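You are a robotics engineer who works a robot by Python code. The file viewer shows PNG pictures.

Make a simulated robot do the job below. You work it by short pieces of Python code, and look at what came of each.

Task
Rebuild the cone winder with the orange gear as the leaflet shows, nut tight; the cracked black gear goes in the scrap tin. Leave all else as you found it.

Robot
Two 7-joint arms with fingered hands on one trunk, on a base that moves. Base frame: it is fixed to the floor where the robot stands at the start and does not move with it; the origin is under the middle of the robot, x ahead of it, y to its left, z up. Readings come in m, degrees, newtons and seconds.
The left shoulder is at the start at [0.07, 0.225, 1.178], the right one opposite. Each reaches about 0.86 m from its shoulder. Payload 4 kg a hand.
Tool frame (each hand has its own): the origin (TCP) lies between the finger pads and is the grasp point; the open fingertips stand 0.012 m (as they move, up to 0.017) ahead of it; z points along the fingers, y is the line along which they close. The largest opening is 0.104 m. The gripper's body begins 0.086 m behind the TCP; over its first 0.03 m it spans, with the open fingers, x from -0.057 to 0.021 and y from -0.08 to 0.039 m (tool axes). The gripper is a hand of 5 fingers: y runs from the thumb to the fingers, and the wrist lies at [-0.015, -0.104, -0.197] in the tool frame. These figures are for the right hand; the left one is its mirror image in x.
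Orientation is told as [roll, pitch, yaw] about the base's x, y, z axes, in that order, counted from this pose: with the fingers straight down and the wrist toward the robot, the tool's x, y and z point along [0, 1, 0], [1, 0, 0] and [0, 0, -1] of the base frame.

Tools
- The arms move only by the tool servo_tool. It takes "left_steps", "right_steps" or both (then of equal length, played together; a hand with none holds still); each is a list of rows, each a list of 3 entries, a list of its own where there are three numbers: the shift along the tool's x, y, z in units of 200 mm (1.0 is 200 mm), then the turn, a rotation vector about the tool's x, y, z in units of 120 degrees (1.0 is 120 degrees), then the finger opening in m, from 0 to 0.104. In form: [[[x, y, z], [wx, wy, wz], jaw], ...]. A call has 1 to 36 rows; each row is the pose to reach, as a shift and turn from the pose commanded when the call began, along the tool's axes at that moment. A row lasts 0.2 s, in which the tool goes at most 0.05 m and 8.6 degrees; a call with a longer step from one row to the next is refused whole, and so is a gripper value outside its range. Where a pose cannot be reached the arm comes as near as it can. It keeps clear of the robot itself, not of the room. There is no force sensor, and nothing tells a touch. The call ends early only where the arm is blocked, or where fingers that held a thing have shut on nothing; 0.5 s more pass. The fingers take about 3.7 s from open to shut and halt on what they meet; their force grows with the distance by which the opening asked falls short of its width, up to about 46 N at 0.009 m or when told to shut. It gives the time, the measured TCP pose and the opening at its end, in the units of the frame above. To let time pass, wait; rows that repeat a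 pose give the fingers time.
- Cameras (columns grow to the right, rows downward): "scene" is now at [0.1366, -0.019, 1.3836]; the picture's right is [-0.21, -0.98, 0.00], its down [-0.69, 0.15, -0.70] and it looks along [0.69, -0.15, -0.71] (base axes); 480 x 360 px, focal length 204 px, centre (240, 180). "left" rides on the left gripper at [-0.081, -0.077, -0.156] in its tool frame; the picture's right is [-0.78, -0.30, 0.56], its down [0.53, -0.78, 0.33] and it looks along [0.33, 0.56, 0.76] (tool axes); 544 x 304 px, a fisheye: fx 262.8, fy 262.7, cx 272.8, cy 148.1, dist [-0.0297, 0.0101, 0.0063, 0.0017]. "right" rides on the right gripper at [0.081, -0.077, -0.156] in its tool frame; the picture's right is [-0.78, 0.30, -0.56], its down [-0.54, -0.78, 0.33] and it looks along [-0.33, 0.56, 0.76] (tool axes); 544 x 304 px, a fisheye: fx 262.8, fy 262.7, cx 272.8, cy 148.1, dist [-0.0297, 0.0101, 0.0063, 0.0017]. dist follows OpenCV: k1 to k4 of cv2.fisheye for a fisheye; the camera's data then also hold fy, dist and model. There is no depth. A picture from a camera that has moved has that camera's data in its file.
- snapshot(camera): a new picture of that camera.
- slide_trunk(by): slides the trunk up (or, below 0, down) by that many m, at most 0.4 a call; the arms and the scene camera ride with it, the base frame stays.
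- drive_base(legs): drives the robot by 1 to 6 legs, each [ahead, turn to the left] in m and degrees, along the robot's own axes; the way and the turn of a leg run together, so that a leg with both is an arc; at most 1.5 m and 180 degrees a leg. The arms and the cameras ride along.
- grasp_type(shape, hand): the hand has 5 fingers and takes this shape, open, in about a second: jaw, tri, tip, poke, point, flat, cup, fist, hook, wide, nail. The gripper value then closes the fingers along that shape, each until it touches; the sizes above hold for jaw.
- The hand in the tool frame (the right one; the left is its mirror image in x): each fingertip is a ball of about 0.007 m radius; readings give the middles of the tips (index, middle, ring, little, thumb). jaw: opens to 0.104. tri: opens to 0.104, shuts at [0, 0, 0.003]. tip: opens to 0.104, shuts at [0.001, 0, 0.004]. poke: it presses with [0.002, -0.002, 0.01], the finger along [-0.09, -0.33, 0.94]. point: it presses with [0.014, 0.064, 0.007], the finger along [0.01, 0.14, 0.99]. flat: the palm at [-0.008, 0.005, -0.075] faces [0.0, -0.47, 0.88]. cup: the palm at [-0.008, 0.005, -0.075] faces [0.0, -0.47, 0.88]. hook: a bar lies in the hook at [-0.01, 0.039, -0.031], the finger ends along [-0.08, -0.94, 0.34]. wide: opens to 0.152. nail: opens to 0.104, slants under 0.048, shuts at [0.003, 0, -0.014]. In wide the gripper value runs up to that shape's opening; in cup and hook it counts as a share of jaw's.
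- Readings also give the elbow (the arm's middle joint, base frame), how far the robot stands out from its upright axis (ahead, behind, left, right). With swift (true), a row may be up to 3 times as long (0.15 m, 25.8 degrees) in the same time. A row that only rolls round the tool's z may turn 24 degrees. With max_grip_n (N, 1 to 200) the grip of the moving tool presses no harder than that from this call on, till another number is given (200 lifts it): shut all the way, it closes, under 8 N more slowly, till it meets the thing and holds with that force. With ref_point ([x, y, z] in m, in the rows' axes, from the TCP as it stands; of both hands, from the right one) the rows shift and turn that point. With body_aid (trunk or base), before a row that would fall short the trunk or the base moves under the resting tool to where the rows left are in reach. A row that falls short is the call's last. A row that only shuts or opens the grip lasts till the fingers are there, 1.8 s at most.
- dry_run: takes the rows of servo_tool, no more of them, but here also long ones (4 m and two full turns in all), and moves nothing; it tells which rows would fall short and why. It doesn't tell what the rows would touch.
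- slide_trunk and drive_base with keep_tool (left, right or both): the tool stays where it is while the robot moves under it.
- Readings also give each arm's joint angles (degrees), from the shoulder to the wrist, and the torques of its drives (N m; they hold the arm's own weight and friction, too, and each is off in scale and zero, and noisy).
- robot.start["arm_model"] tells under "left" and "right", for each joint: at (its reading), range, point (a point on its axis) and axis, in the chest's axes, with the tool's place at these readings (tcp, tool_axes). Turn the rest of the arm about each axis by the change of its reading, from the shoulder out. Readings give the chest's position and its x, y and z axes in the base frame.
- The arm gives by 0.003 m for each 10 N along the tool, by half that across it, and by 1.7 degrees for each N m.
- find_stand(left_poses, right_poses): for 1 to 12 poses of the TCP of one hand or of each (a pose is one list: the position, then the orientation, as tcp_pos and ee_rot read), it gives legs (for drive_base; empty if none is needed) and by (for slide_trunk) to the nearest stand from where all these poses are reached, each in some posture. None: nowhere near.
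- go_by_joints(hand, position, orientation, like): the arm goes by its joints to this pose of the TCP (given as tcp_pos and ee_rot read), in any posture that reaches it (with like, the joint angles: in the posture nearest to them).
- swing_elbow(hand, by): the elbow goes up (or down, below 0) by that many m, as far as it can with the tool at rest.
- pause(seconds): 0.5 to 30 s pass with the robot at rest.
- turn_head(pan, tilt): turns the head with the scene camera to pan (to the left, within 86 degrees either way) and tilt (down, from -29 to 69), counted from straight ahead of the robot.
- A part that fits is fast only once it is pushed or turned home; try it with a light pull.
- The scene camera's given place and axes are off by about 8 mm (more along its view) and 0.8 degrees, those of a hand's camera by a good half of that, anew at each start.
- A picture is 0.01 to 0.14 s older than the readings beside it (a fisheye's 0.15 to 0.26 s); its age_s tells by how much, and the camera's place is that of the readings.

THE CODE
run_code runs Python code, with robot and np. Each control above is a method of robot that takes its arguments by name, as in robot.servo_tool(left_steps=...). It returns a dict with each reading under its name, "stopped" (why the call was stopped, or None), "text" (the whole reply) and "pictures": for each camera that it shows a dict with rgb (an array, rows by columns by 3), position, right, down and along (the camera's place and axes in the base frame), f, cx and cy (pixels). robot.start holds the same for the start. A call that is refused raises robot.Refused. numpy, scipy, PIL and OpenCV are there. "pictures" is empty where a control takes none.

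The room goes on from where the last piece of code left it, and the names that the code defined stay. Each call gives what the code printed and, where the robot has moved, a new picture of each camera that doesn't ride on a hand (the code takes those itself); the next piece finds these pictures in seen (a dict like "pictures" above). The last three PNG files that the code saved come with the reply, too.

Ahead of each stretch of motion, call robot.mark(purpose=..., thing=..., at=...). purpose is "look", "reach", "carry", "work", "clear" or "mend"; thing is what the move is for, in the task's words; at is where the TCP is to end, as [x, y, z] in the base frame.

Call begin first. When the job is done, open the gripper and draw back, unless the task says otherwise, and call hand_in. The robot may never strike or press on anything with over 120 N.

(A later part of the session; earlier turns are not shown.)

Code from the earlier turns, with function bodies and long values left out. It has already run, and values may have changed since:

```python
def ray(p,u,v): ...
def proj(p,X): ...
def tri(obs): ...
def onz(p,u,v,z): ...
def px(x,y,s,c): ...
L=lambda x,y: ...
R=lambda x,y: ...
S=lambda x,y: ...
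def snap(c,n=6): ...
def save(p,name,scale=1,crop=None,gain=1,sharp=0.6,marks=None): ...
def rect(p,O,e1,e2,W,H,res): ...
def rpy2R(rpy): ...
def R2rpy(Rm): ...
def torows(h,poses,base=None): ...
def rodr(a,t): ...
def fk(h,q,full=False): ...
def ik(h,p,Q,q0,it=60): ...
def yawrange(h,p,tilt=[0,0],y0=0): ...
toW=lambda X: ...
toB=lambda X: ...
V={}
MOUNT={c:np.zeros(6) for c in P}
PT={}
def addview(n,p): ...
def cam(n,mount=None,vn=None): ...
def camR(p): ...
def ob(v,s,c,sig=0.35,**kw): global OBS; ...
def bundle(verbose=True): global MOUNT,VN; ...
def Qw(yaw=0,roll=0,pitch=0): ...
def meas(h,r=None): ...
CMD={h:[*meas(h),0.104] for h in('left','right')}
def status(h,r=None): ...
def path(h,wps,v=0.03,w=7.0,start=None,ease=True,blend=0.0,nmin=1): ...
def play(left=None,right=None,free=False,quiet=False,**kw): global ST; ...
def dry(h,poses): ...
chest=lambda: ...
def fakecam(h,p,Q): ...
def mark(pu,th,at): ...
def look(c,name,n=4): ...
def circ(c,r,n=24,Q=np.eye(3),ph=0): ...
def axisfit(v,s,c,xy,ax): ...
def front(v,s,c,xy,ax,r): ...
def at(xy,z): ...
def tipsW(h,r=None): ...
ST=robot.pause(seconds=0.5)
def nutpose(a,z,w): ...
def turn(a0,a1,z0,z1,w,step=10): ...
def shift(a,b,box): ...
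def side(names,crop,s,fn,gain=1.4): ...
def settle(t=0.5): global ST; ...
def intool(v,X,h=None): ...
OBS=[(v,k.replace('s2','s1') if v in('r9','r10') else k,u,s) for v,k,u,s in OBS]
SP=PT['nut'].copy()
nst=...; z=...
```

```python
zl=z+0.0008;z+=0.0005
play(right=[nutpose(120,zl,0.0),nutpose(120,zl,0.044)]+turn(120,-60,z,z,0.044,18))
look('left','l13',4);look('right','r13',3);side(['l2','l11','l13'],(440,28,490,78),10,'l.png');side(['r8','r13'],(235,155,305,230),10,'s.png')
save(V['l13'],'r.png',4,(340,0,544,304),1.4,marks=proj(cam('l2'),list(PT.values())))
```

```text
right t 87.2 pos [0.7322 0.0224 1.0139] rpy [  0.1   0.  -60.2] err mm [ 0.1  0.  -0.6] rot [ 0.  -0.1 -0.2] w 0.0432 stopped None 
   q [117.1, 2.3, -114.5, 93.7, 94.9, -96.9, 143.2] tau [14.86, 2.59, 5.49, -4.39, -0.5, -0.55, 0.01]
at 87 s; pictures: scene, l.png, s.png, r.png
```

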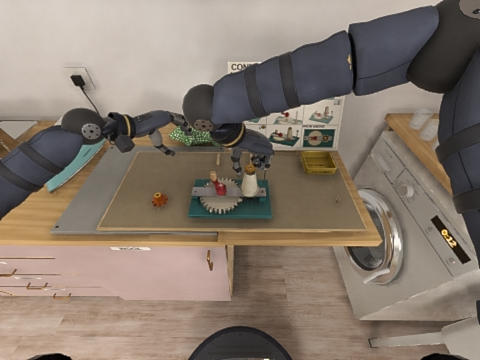

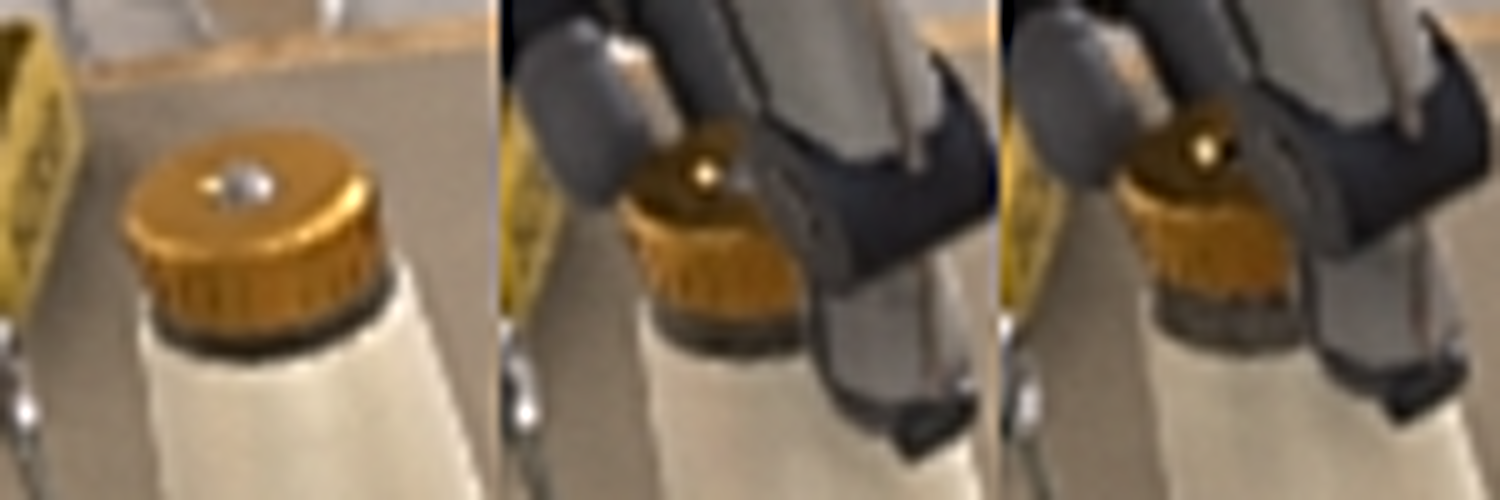

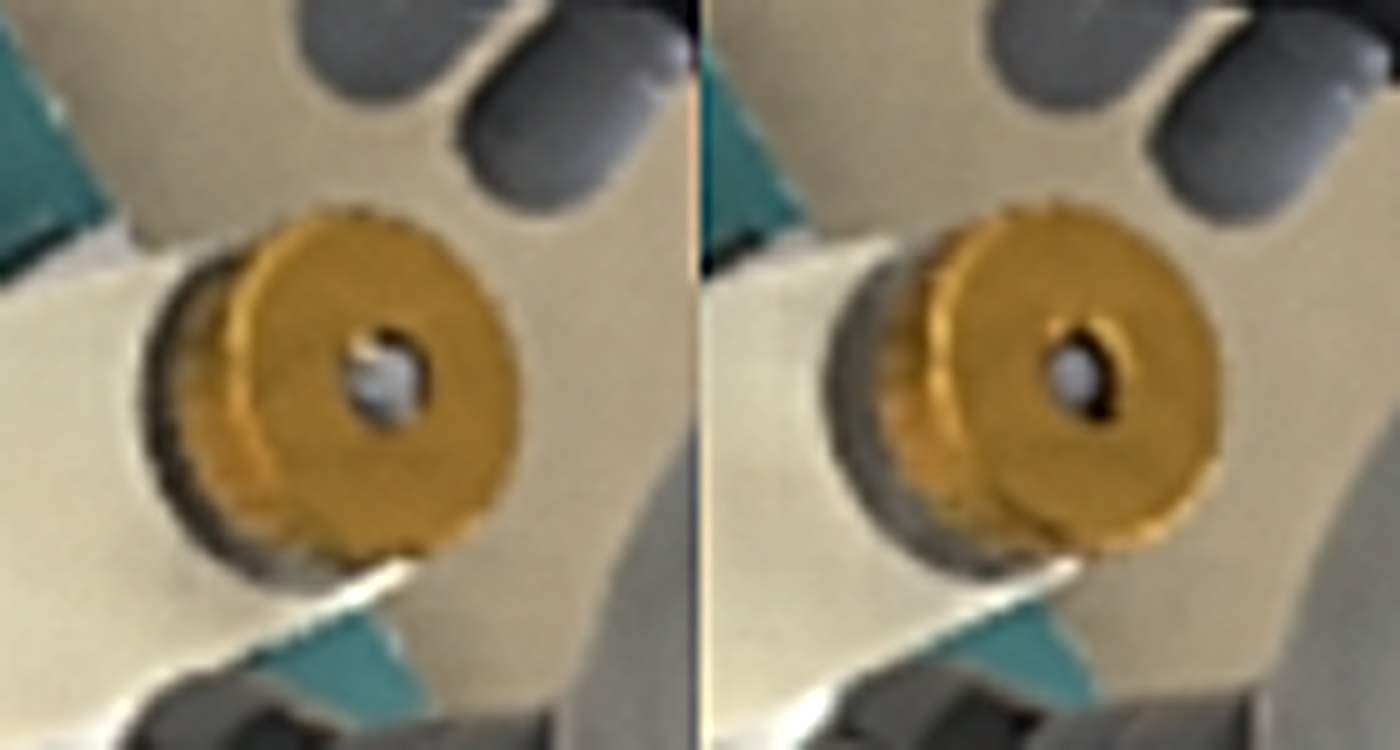

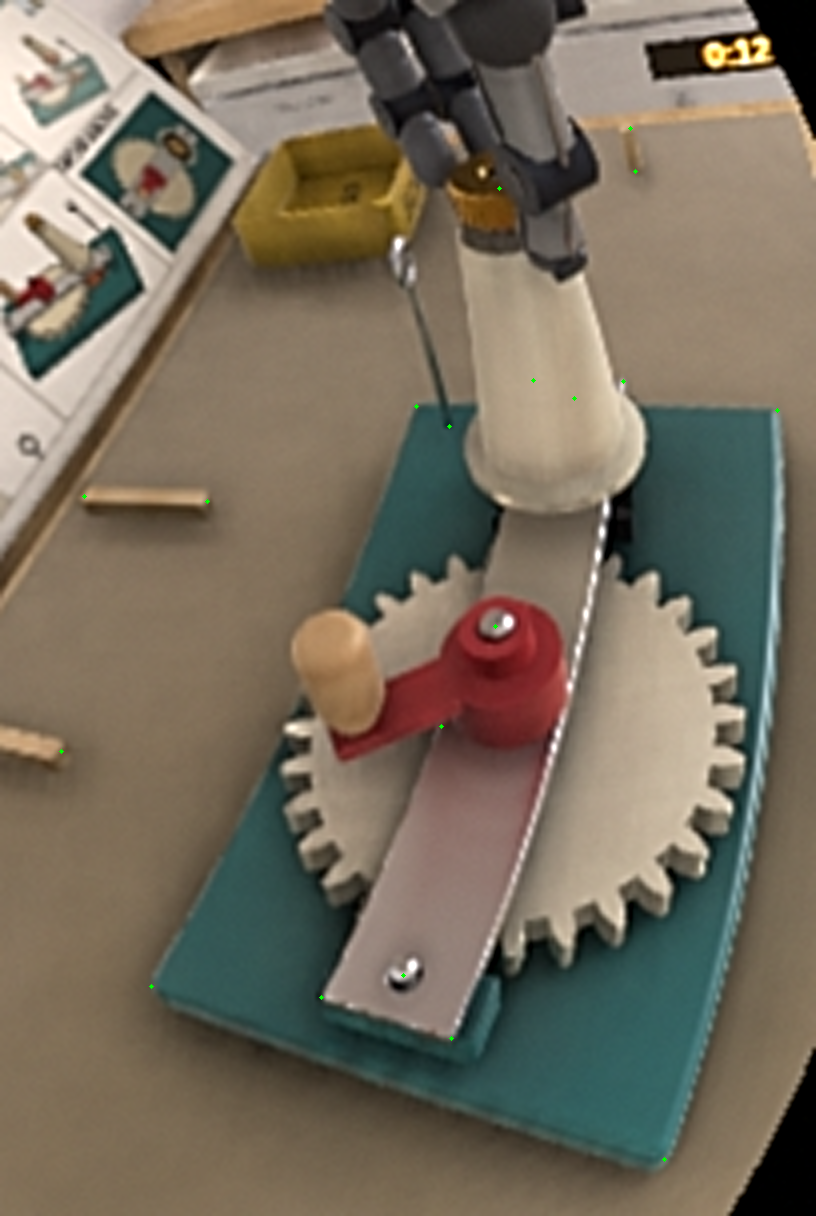

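```python
n0=nst
for i in range(4):
    nst+=1
    if i:
        zl=z+0.0008;z+=0.0005
        play(right=[nutpose(120,zl,0.0),nutpose(120,zl,0.044)]+turn(120,-60,z,z,0.044,18),quiet=True)
    play(right=[nutpose(-60,z,0.0)]+turn(-60,120,z,z+0.003,0.0,11));print(nst,z,ST['right_fingertips'])
    look('right','rs%d'%nst,2)
    if ST['right_joint torques'][0]<17.0 or meas('right')[0][2]>z+0.0025: break
side(['rs%d'%k for k in range(n0,nst+1)],(235,155,305,230),4.5,'s.png')
```

```text
right t 92.6 pos [0.733  0.0197 1.0154] rpy [ -0.2  -0.3 120.3] err mm [-0.1 -0.9 -2.1] rot [ 0.4 -0.   0.3] w 0.017 stopped None 
   q [96.1, 25.5, -93.0, 80.8, 129.9, -75.3, -69.5] tau [18.72, 0.19, 9.24, -2.64, 1.08, 0.33, 0.0]
8 1.0144999999999997 [[0.0092, 0.0157, 0.0041], [-0.0092, 0.0159, 0.0038], [-0.0259, -0.0051, -0.0655], [-0.0374, -0.0059, -0.0702], [0.0007, -0.0172, 0.0029]]
right t 101.8 pos [0.7329 0.0221 1.0173] rpy [  0.    0.1 120.3] err mm [-0.2  1.5 -0.7] rot [-0.1 -0.1  0.3] w 0.0168 stopped None 
   q [95.9, 25.4, -92.5, 80.9, 129.3, -75.8, -68.9] tau [17.05, 1.31, 7.29, -2.37, 0.67, -0.31, 0.15]
9 1.0149999999999997 [[0.0082, 0.0147, 0.0036], [-0.0079, 0.0144, 0.0044], [-0.0247, -0.0039, -0.0655], [-0.037, -0.0061, -0.0708], [0.0, -0.0184, 0.0034]]
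right t 111.1 pos [0.7321 0.0206 1.0187] rpy [  0.1  -0.2 120.4] err mm [-1.  -0.   0.2] rot [0.1 0.2 0.4] w 0.0169 stopped None 
   q [96.1, 25.3, -92.7, 80.4, 129.9, -76.1, -69.3] tau [17.13, 0.12, 7.07, -2.54, 0.47, -0.09, 0.09]
10 1.0154999999999996 [[0.0086, 0.0149, 0.0042], [-0.0091, 0.0147, 0.0038], [-0.0246, -0.0043, -0.065], [-0.037, -0.0067, -0.0709], [0.0001, -0.017, 0.0035]]
at 111 s; pictures: scene, s.png
```

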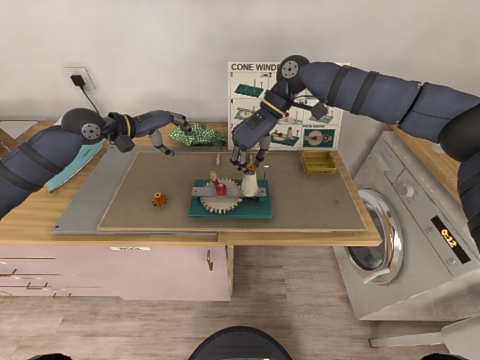

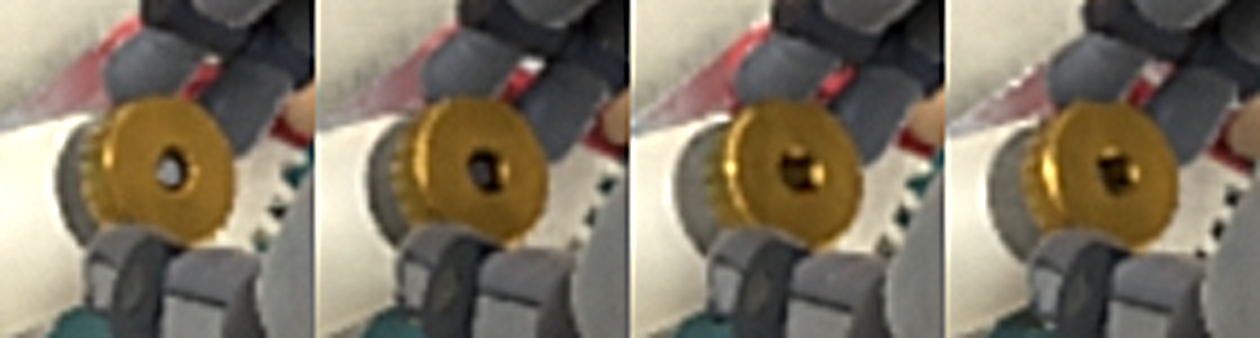

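```python
mark('carry','nut',at(PT['peg'],0.897))
play(right=path('right',[nutpose(120,1.028,0.0)],v=0.003));print(ST['right_fingertips'])
look('right','r14',2);look('left','l14',2)
side(['rs10','r14'],(215,140,315,240),7,'s.png');side(['l2','l14'],(430,10,500,78),8,'l.png')
```

```text
right t 112.3 pos [0.7324 0.0203 1.0268] rpy [  0.2  -0.2 120.1] err mm [-0.7 -0.3 -1.2] rot [0.1 0.3 0.1] w 0.0171 stopped None 
   q [96.8, 25.2, -92.2, 80.2, 130.1, -76.8, -68.6] tau [17.14, -0.09, 7.53, -2.71, 0.79, 0.3, 0.02]
[[0.0083, 0.0151, 0.0046], [-0.0094, 0.0149, 0.0036], [-0.0243, -0.0035, -0.0652], [-0.037, -0.0067, -0.0709], [0.0008, -0.0181, 0.003]]
at 112 s; pictures: scene, s.png, l.png
```

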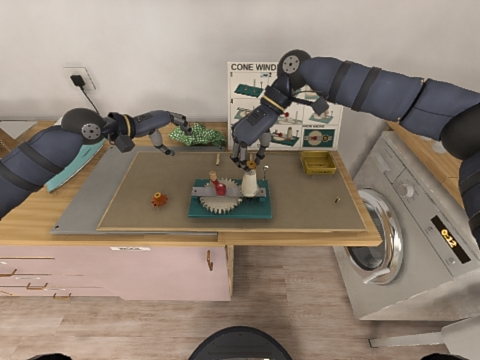

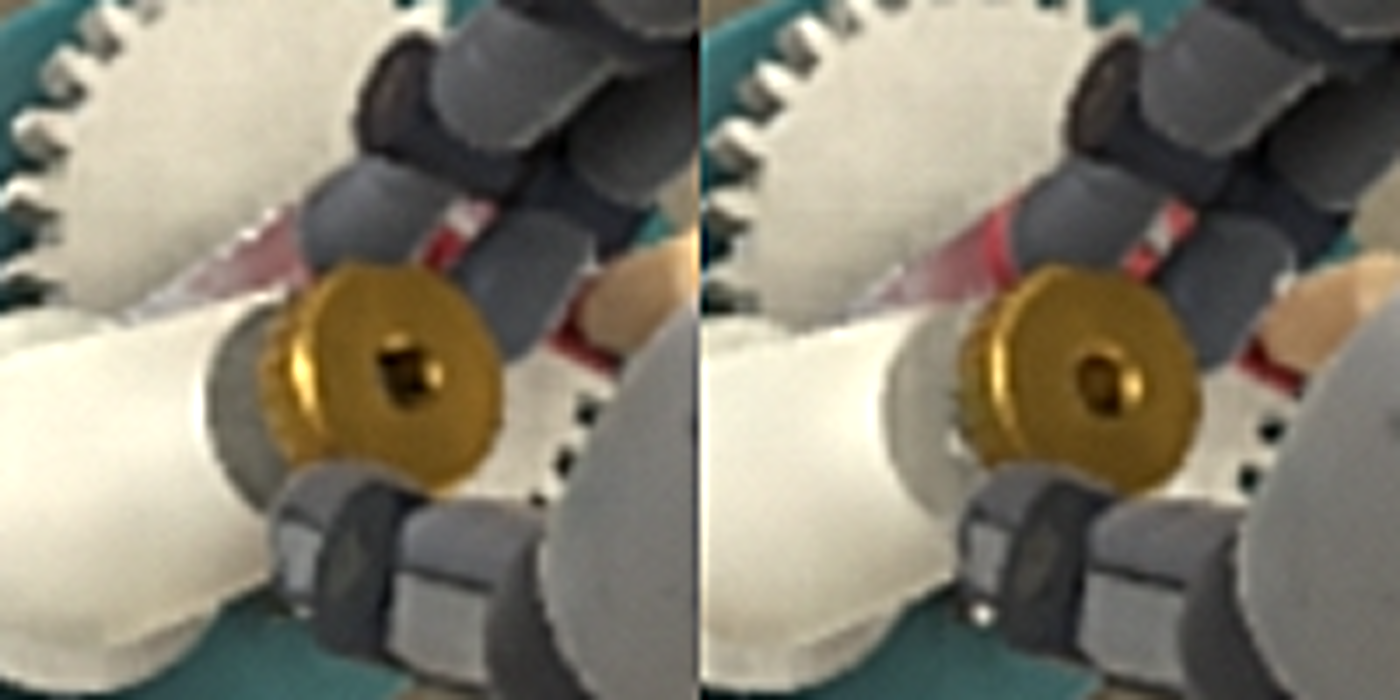

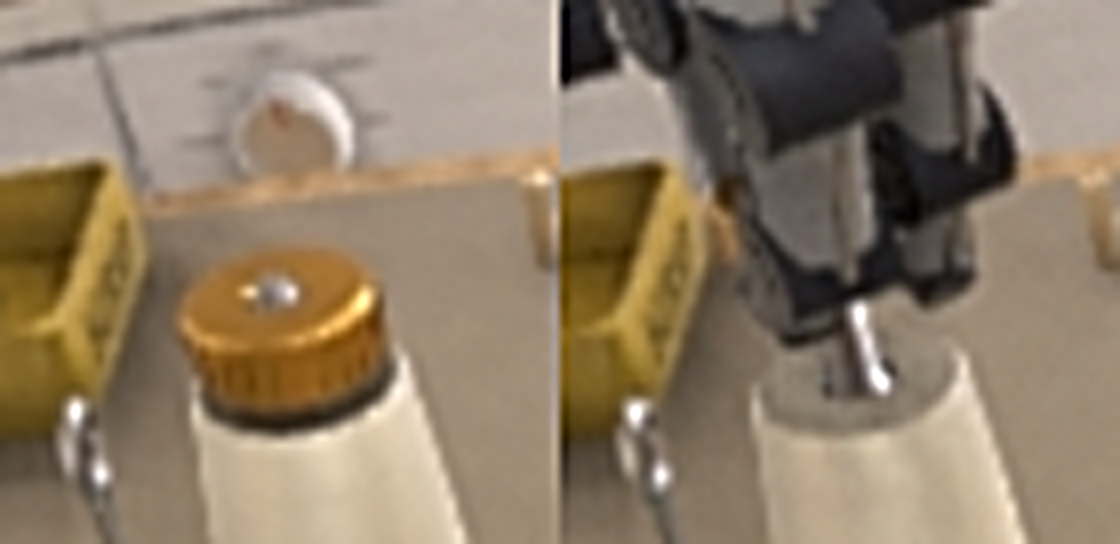

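```python
NUTP=np.array([0.672,-0.145,0.895]);NUTQ=Qw(20)
mark('carry','nut',NUTP)
play(right=path('right',[(at(SP,1.04)+[0,-0.02,0],Qw(112),None),(at(NUTP,1.0)+[0.01,0.02,0],Qw(55),None),(at(NUTP,0.915),NUTQ,None),(NUTP,NUTQ,None)],v=[.02,.03,.025,.007],w=8,blend=1.5))
settle();status('right');print(ST['right_fingertips'])
look('right','r15',3);look('left','l15',6)
save(V['r15'],'r.png',2.5);save(V['l15'],'l.png',8,(400,10,544,140),1.4,marks=proj(cam('l15'),tipsW('right')));side(['r14','r15'],(215,140,315,240),7,'s.png')
```

```text
right t 116.0 pos [ 0.6701 -0.1453  0.8952] rpy [-0.2  0.3 19.9] err mm [-1.9 -0.3  0.2] rot [-0.3  0.2 -0.1] w 0.0176 stopped None 
   q [96.2, 62.9, -116.1, 133.1, 42.3, -54.1, 67.8] tau [10.08, -1.06, 6.19, -0.49, -0.64, 0.43, -0.01]
right t 116.5 pos [ 0.6701 -0.1452  0.8954] rpy [-0.2  0.2 19.9] err mm [-1.9 -0.2  0.4] rot [-0.3  0.1 -0.1] w 0.0176 stopped None 
   q [96.2, 62.9, -116.1, 133.1, 42.3, -54.1, 67.8] tau [10.96, -0.92, 6.26, -0.67, -0.57, 0.28, -0.06]
[[0.0083, 0.0151, 0.0046], [-0.0094, 0.0149, 0.0036], [-0.0243, -0.0035, -0.0652], [-0.037, -0.0067, -0.0709], [-0.0006, -0.0182, 0.0033]]
at 117 s; pictures: scene, r.png, l.png, s.png
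```

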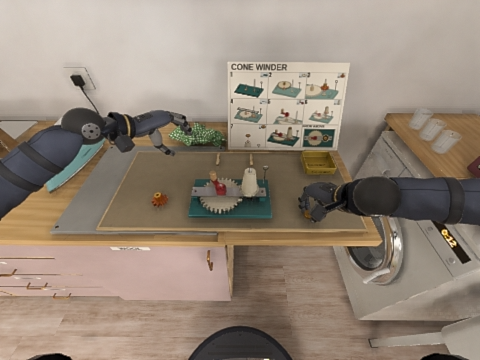

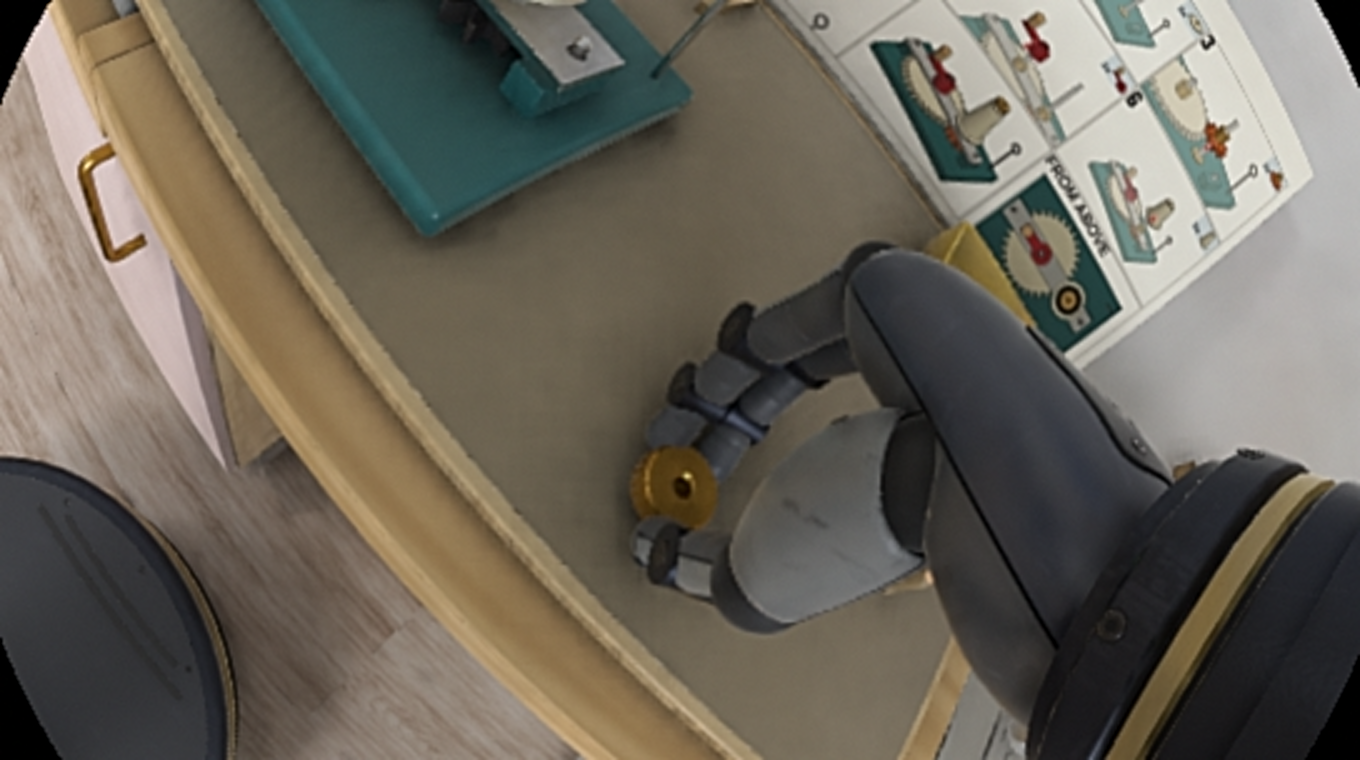

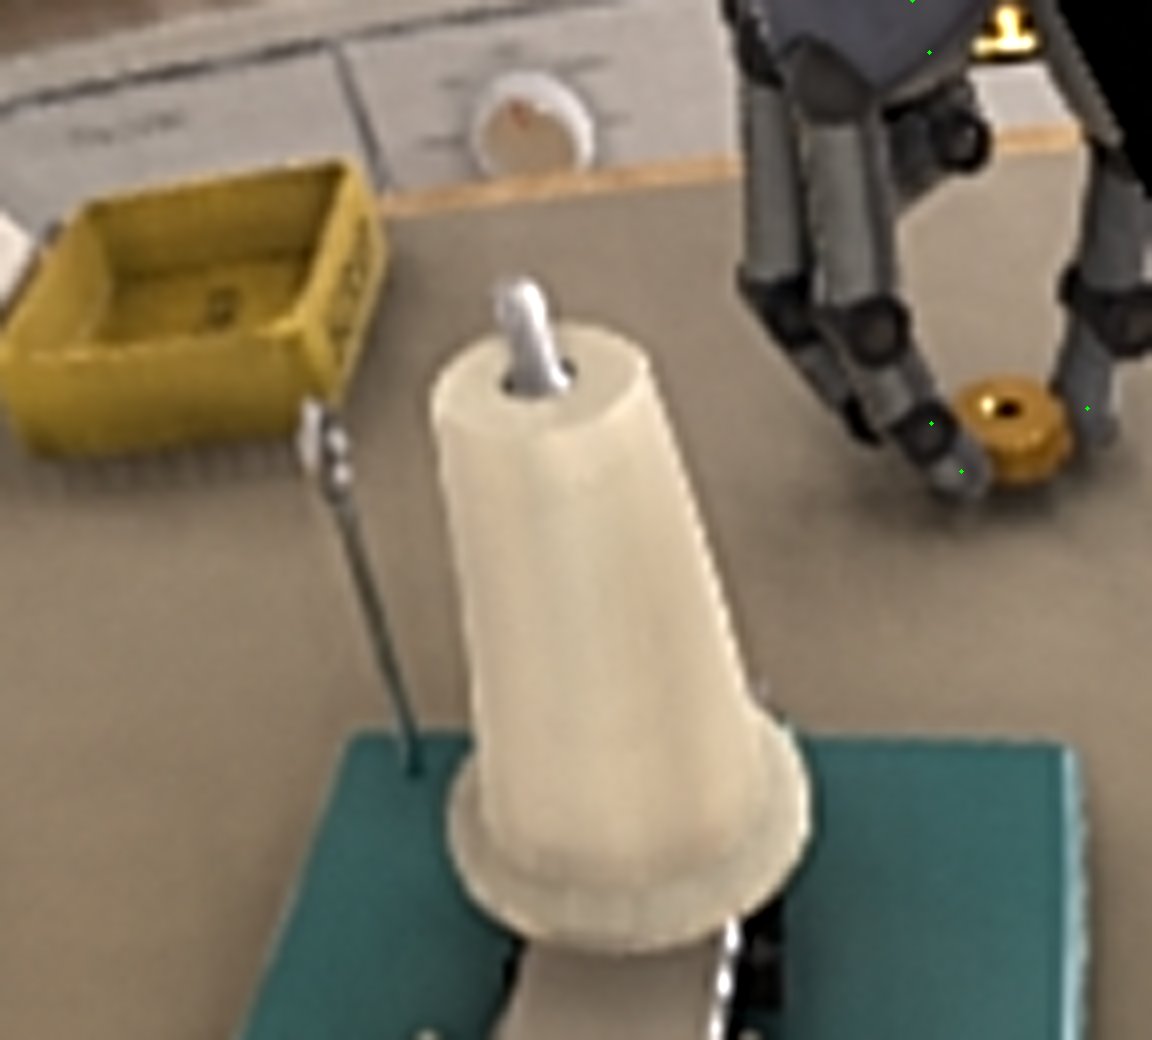

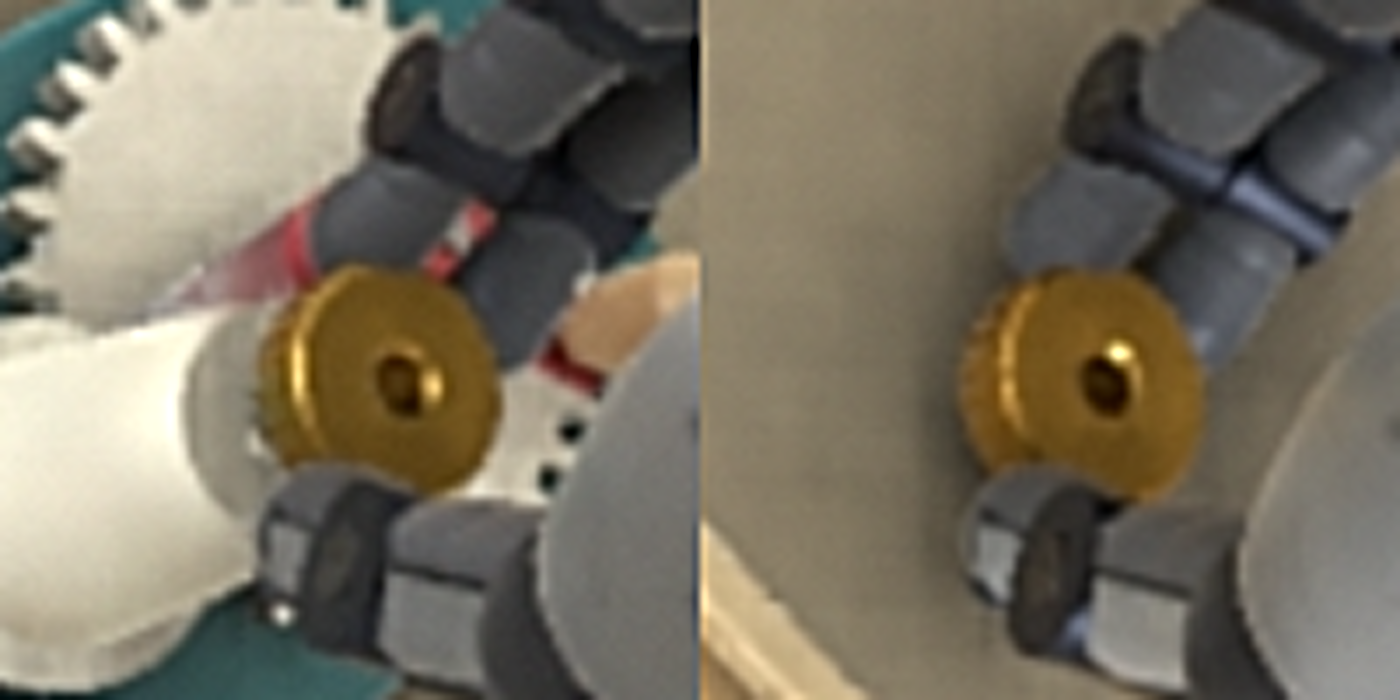

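```python
play(right=[(at(NUTP,0.893),NUTQ,0.0),(at(NUTP,0.893),NUTQ,0.0),(at(NUTP,0.893),NUTQ,0.044)])
CQ=Qw(10);CZ=0.985
mark('reach','cone',at(SP,CZ))
play(right=path('right',[(at(NUTP,0.93),NUTQ,0.046),(np.array([0.70,-0.08,1.035]),CQ,0.054),(at(SP,1.035),CQ,0.054)],v=[.02,.03,.03],blend=1.5),free=True)
settle();look('right','r16',4)
play(right=path('right',[nutpose(10,CZ,0.054)],v=0.012)+[nutpose(10,CZ,0.0)],max_grip_n=20);print(ST['right_fingertips'])
look('right','r17',2);look('left','l17',4)
save(V['r16'],'r.png',5,(30,70,330,290),1.1,marks=proj(cam('r16'),list(PT.values())));save(V['l17'],'l.png',8,(400,10,544,140),1.4,marks=proj(cam('l17'),tipsW('right')));save(V['r17'],'s.png',4,(30,70,370,304),1.1)
```

```text
right t 118.4 pos [ 0.6709 -0.145   0.8939] rpy [-0.2  0.2 19.9] err mm [-1.1  0.   0.9] rot [-0.3  0.1 -0.1] w 0.0472 stopped None 
   q [95.9, 62.8, -116.1, 133.0, 41.8, -53.9, 68.0] tau [9.34, -0.53, 5.73, -0.56, -0.43, 0.28, 0.0]
right t 121.0 pos [0.7314 0.0221 1.0339] rpy [-0.2  0.2  9.7] err mm [-1.2  0.6 -1.1] rot [-0.2  0.2 -0.3] w 0.0537 stopped None 
   q [109.6, 27.0, -101.2, 114.9, 68.0, -74.1, 83.5] tau [13.85, 0.16, 7.06, -3.3, -0.83, 0.17, 0.07]
right t 124.8 pos [0.7328 0.0217 0.9853] rpy [-0.2  0.   9.8] err mm [1.2 0.3 0.3] rot [-0.2 -0.  -0.2] w 0.025 stopped None 
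   q [104.9, 26.5, -105.3, 116.0, 60.4, -71.6, 87.8] tau [14.22, -0.15, 6.98, -2.82, -0.69, 0.15, -0.01]
[[0.0094, 0.0189, 0.0037], [-0.0091, 0.018, 0.0033], [-0.0246, -0.0068, -0.06], [-0.0359, -0.0083, -0.0654], [0.0003, -0.0203, 0.0032]]
at 125 s; pictures: scene, r.png, l.png, s.png
```

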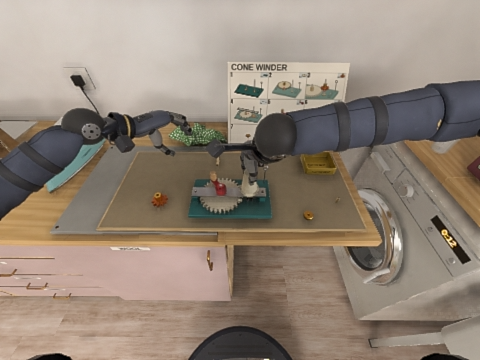

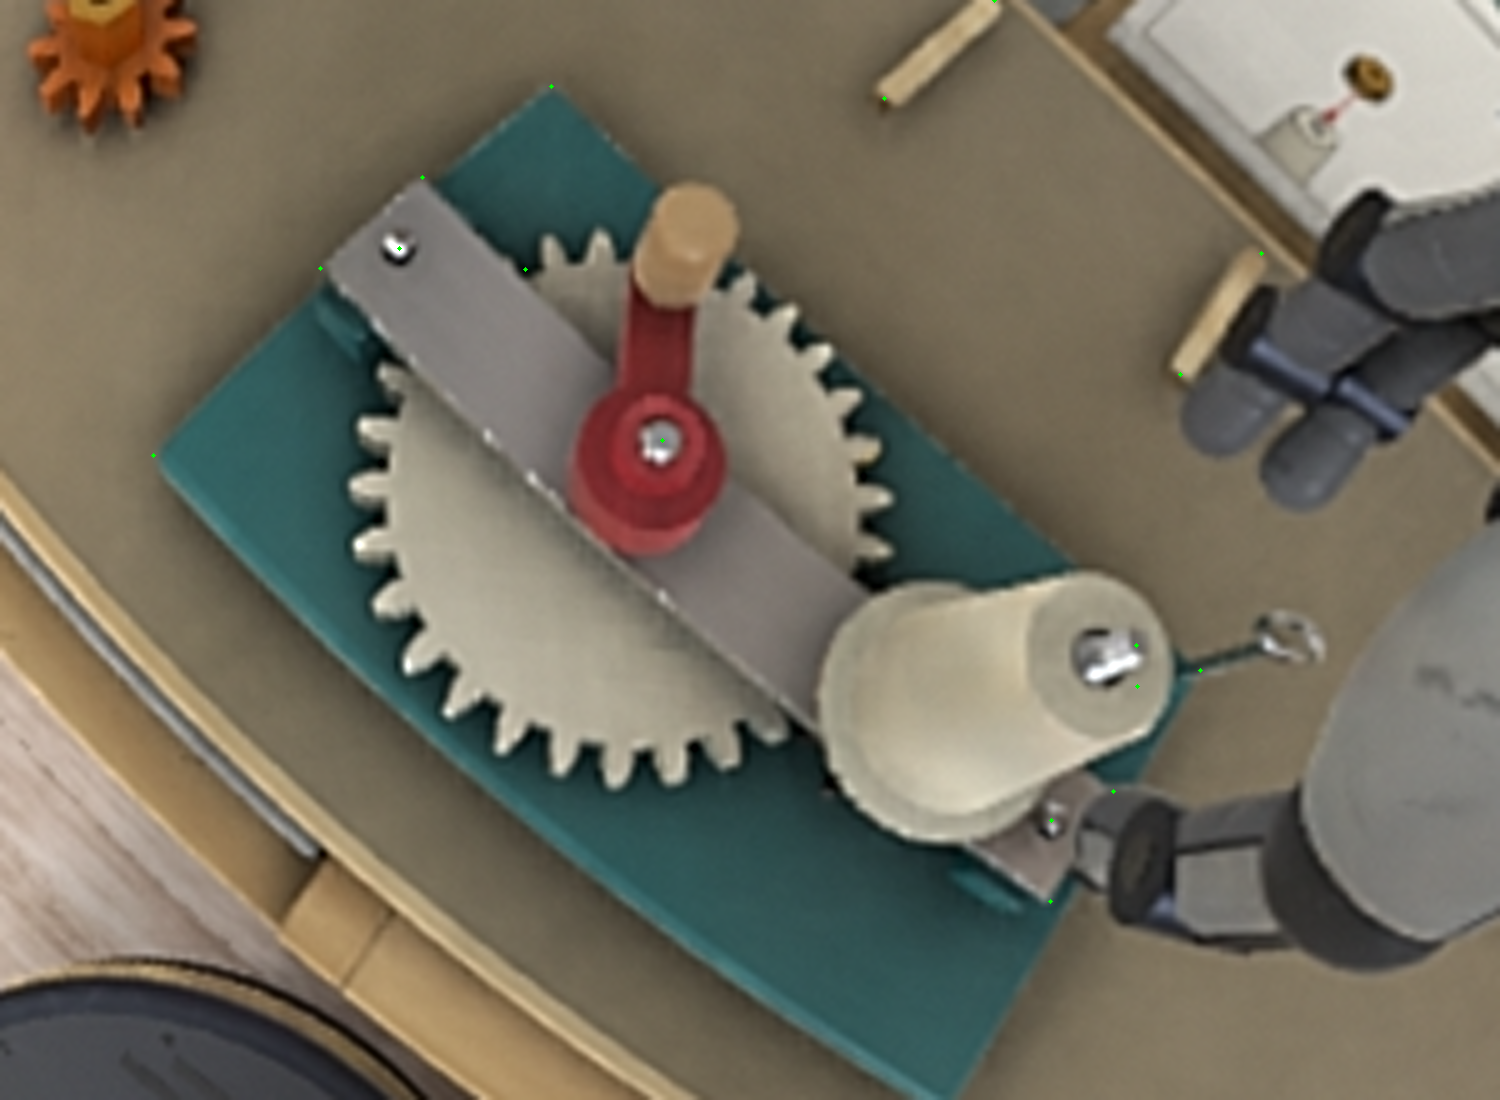

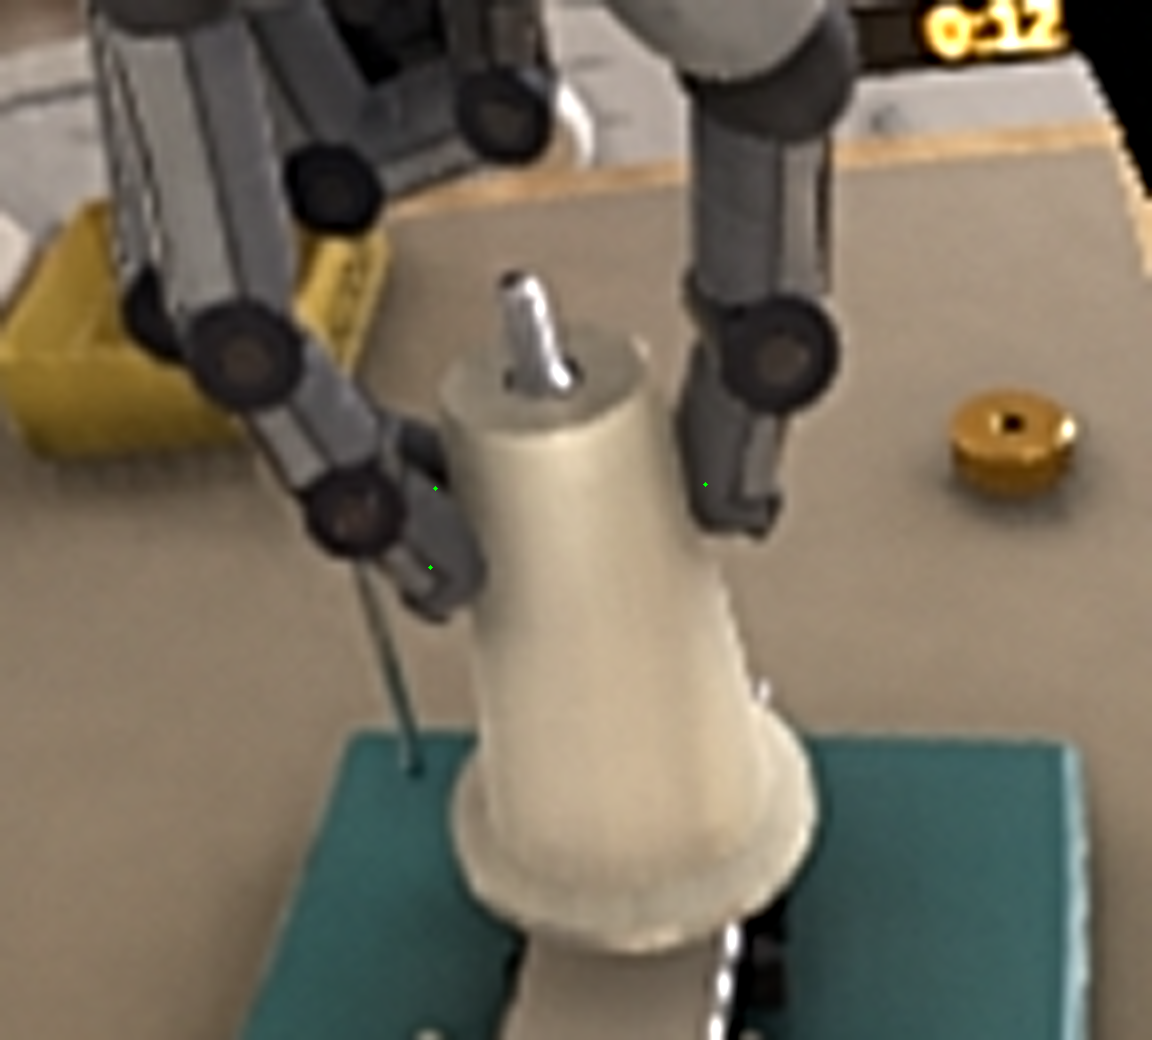

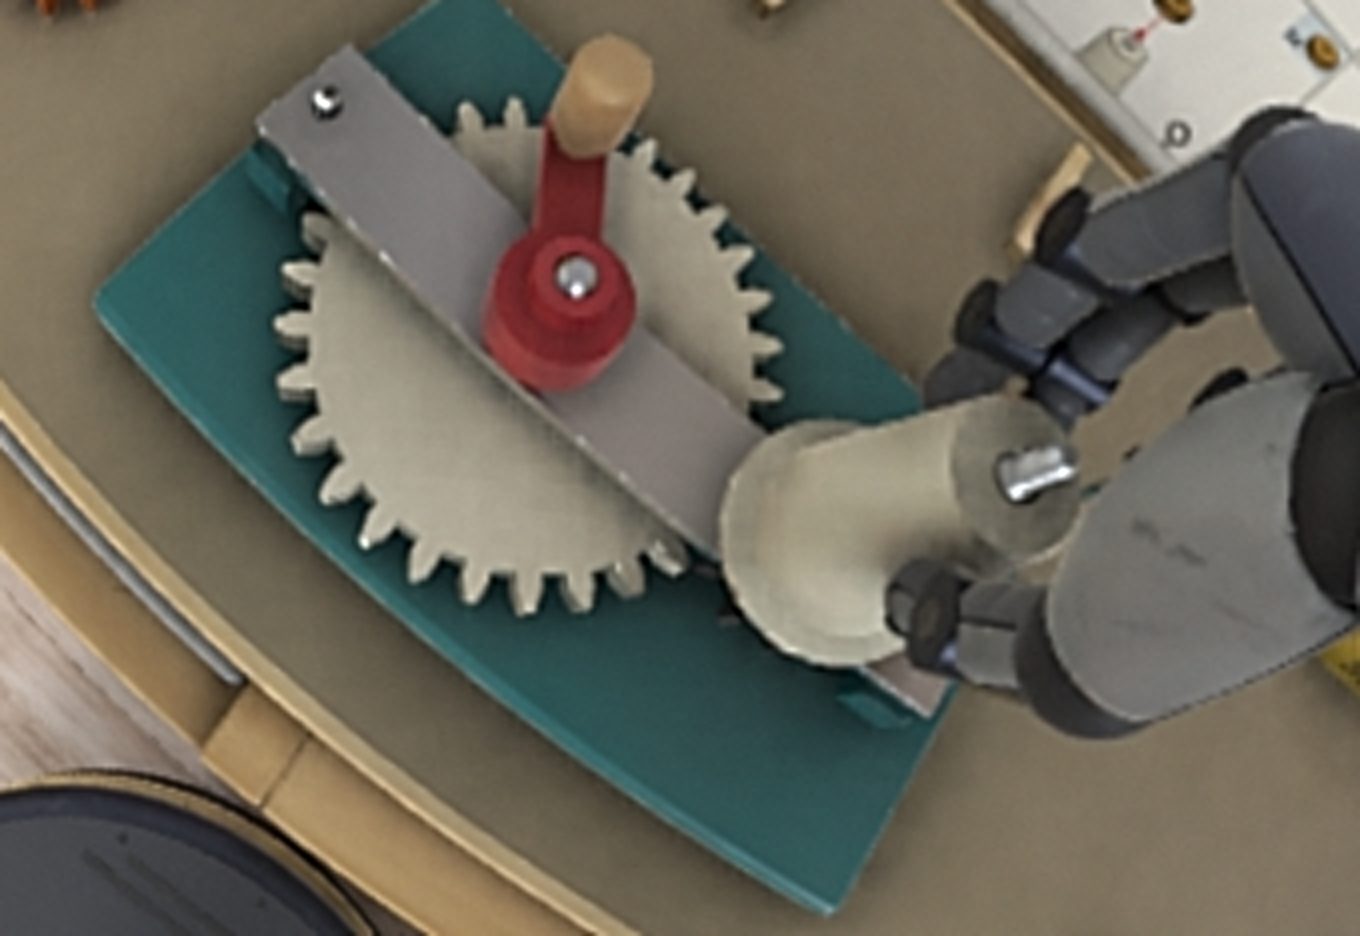

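```python
CONEP=np.array([0.795,-0.135,0.94])
mark('carry','cone',CONEP)
CMD['right'][0]=CMD['right'][0]+[0.0005,0,0]
play(right=path('right',[nutpose(10,CZ+0.022,0.0)],v=0.004));print(ST['right_fingertips'])
settle();look('right','r18',3);look('left','l18',4)
save(V['l18'],'l.png',7,(400,0,544,170),1.5,marks=proj(cam('l18'),list(PT.values())));save(V['r18'],'s.png',4,(30,70,370,304),1.1)
```

```text
right t 126.6 pos [0.7313 0.0216 1.007 ] rpy [-0.1  0.   9.8] err mm [-0.3  0.3  0. ] rot [-0.1 -0.  -0.2] w 0.0239 stopped None 
   q [106.9, 27.0, -103.3, 116.0, 63.5, -72.9, 86.0] tau [14.89, -0.02, 7.54, -2.45, -0.3, 0.19, 0.01]
[[0.0094, 0.0189, 0.0037], [-0.0087, 0.0188, 0.0034], [-0.0245, -0.0047, -0.0643], [-0.0368, -0.0057, -0.071], [-0.0001, -0.02, 0.0017]]
at 127 s; pictures: scene, l.png, s.png
```

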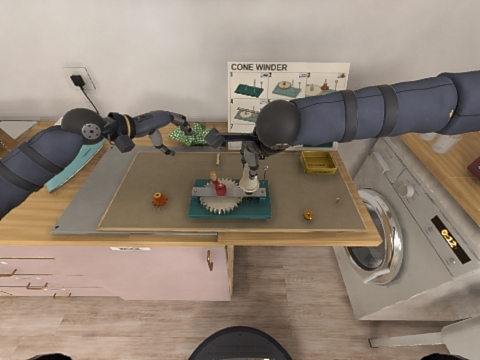

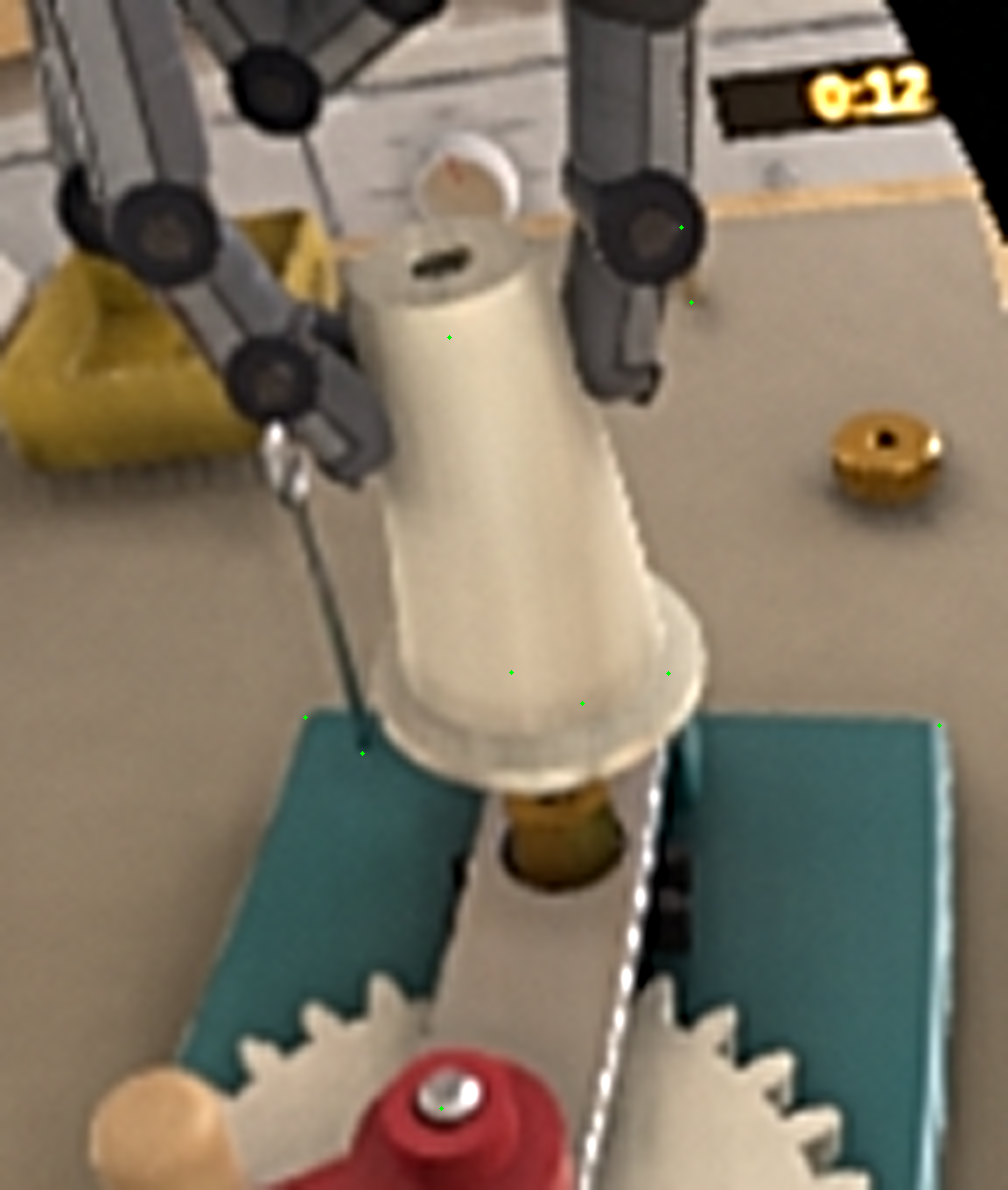

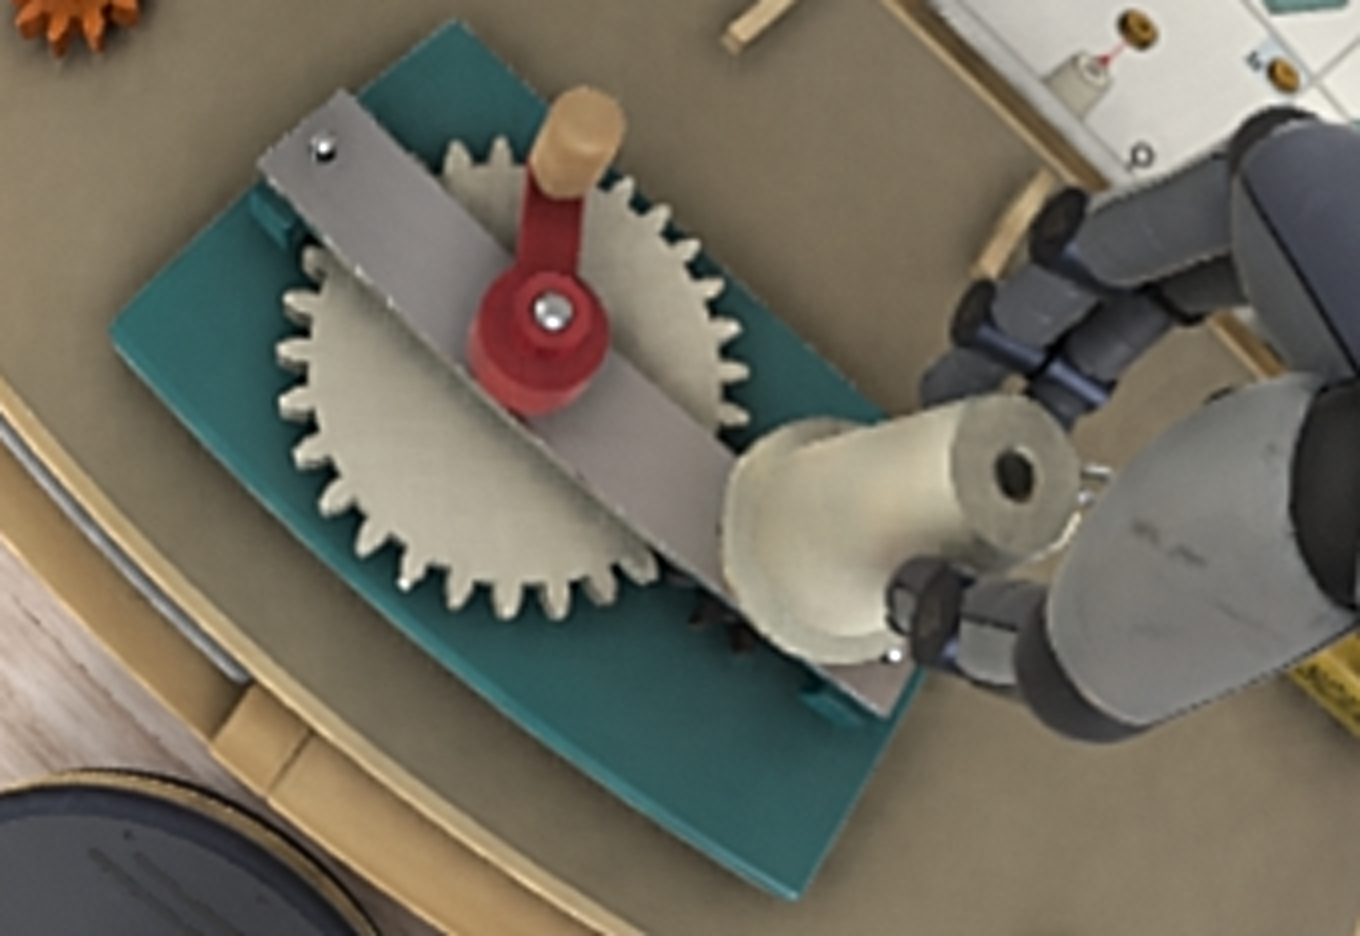

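```python
play(right=path('right',[nutpose(10,CZ+0.102,0.0)],v=0.012),free=True)
settle();look('right','r19',6);look('left','l19',6)
save(V['l19'],'l.png',8,(410,0,530,150),1.5,marks=proj(cam('l19'),list(PT.values())));save(V['r19'],'s.png',8,(130,130,320,270),1.2)
```

```text
right t 129.0 pos [0.731  0.0215 1.0865] rpy [-0.1  0.   9.8] err mm [-0.7  0.1 -0.5] rot [-0.1 -0.  -0.2] w 0.024 stopped None 
   q [114.4, 27.5, -97.2, 113.0, 75.3, -76.7, 79.1] tau [14.1, 0.14, 6.56, -4.54, -0.7, 0.14, -0.07]
at 130 s; pictures: scene, l.png, s.png
```

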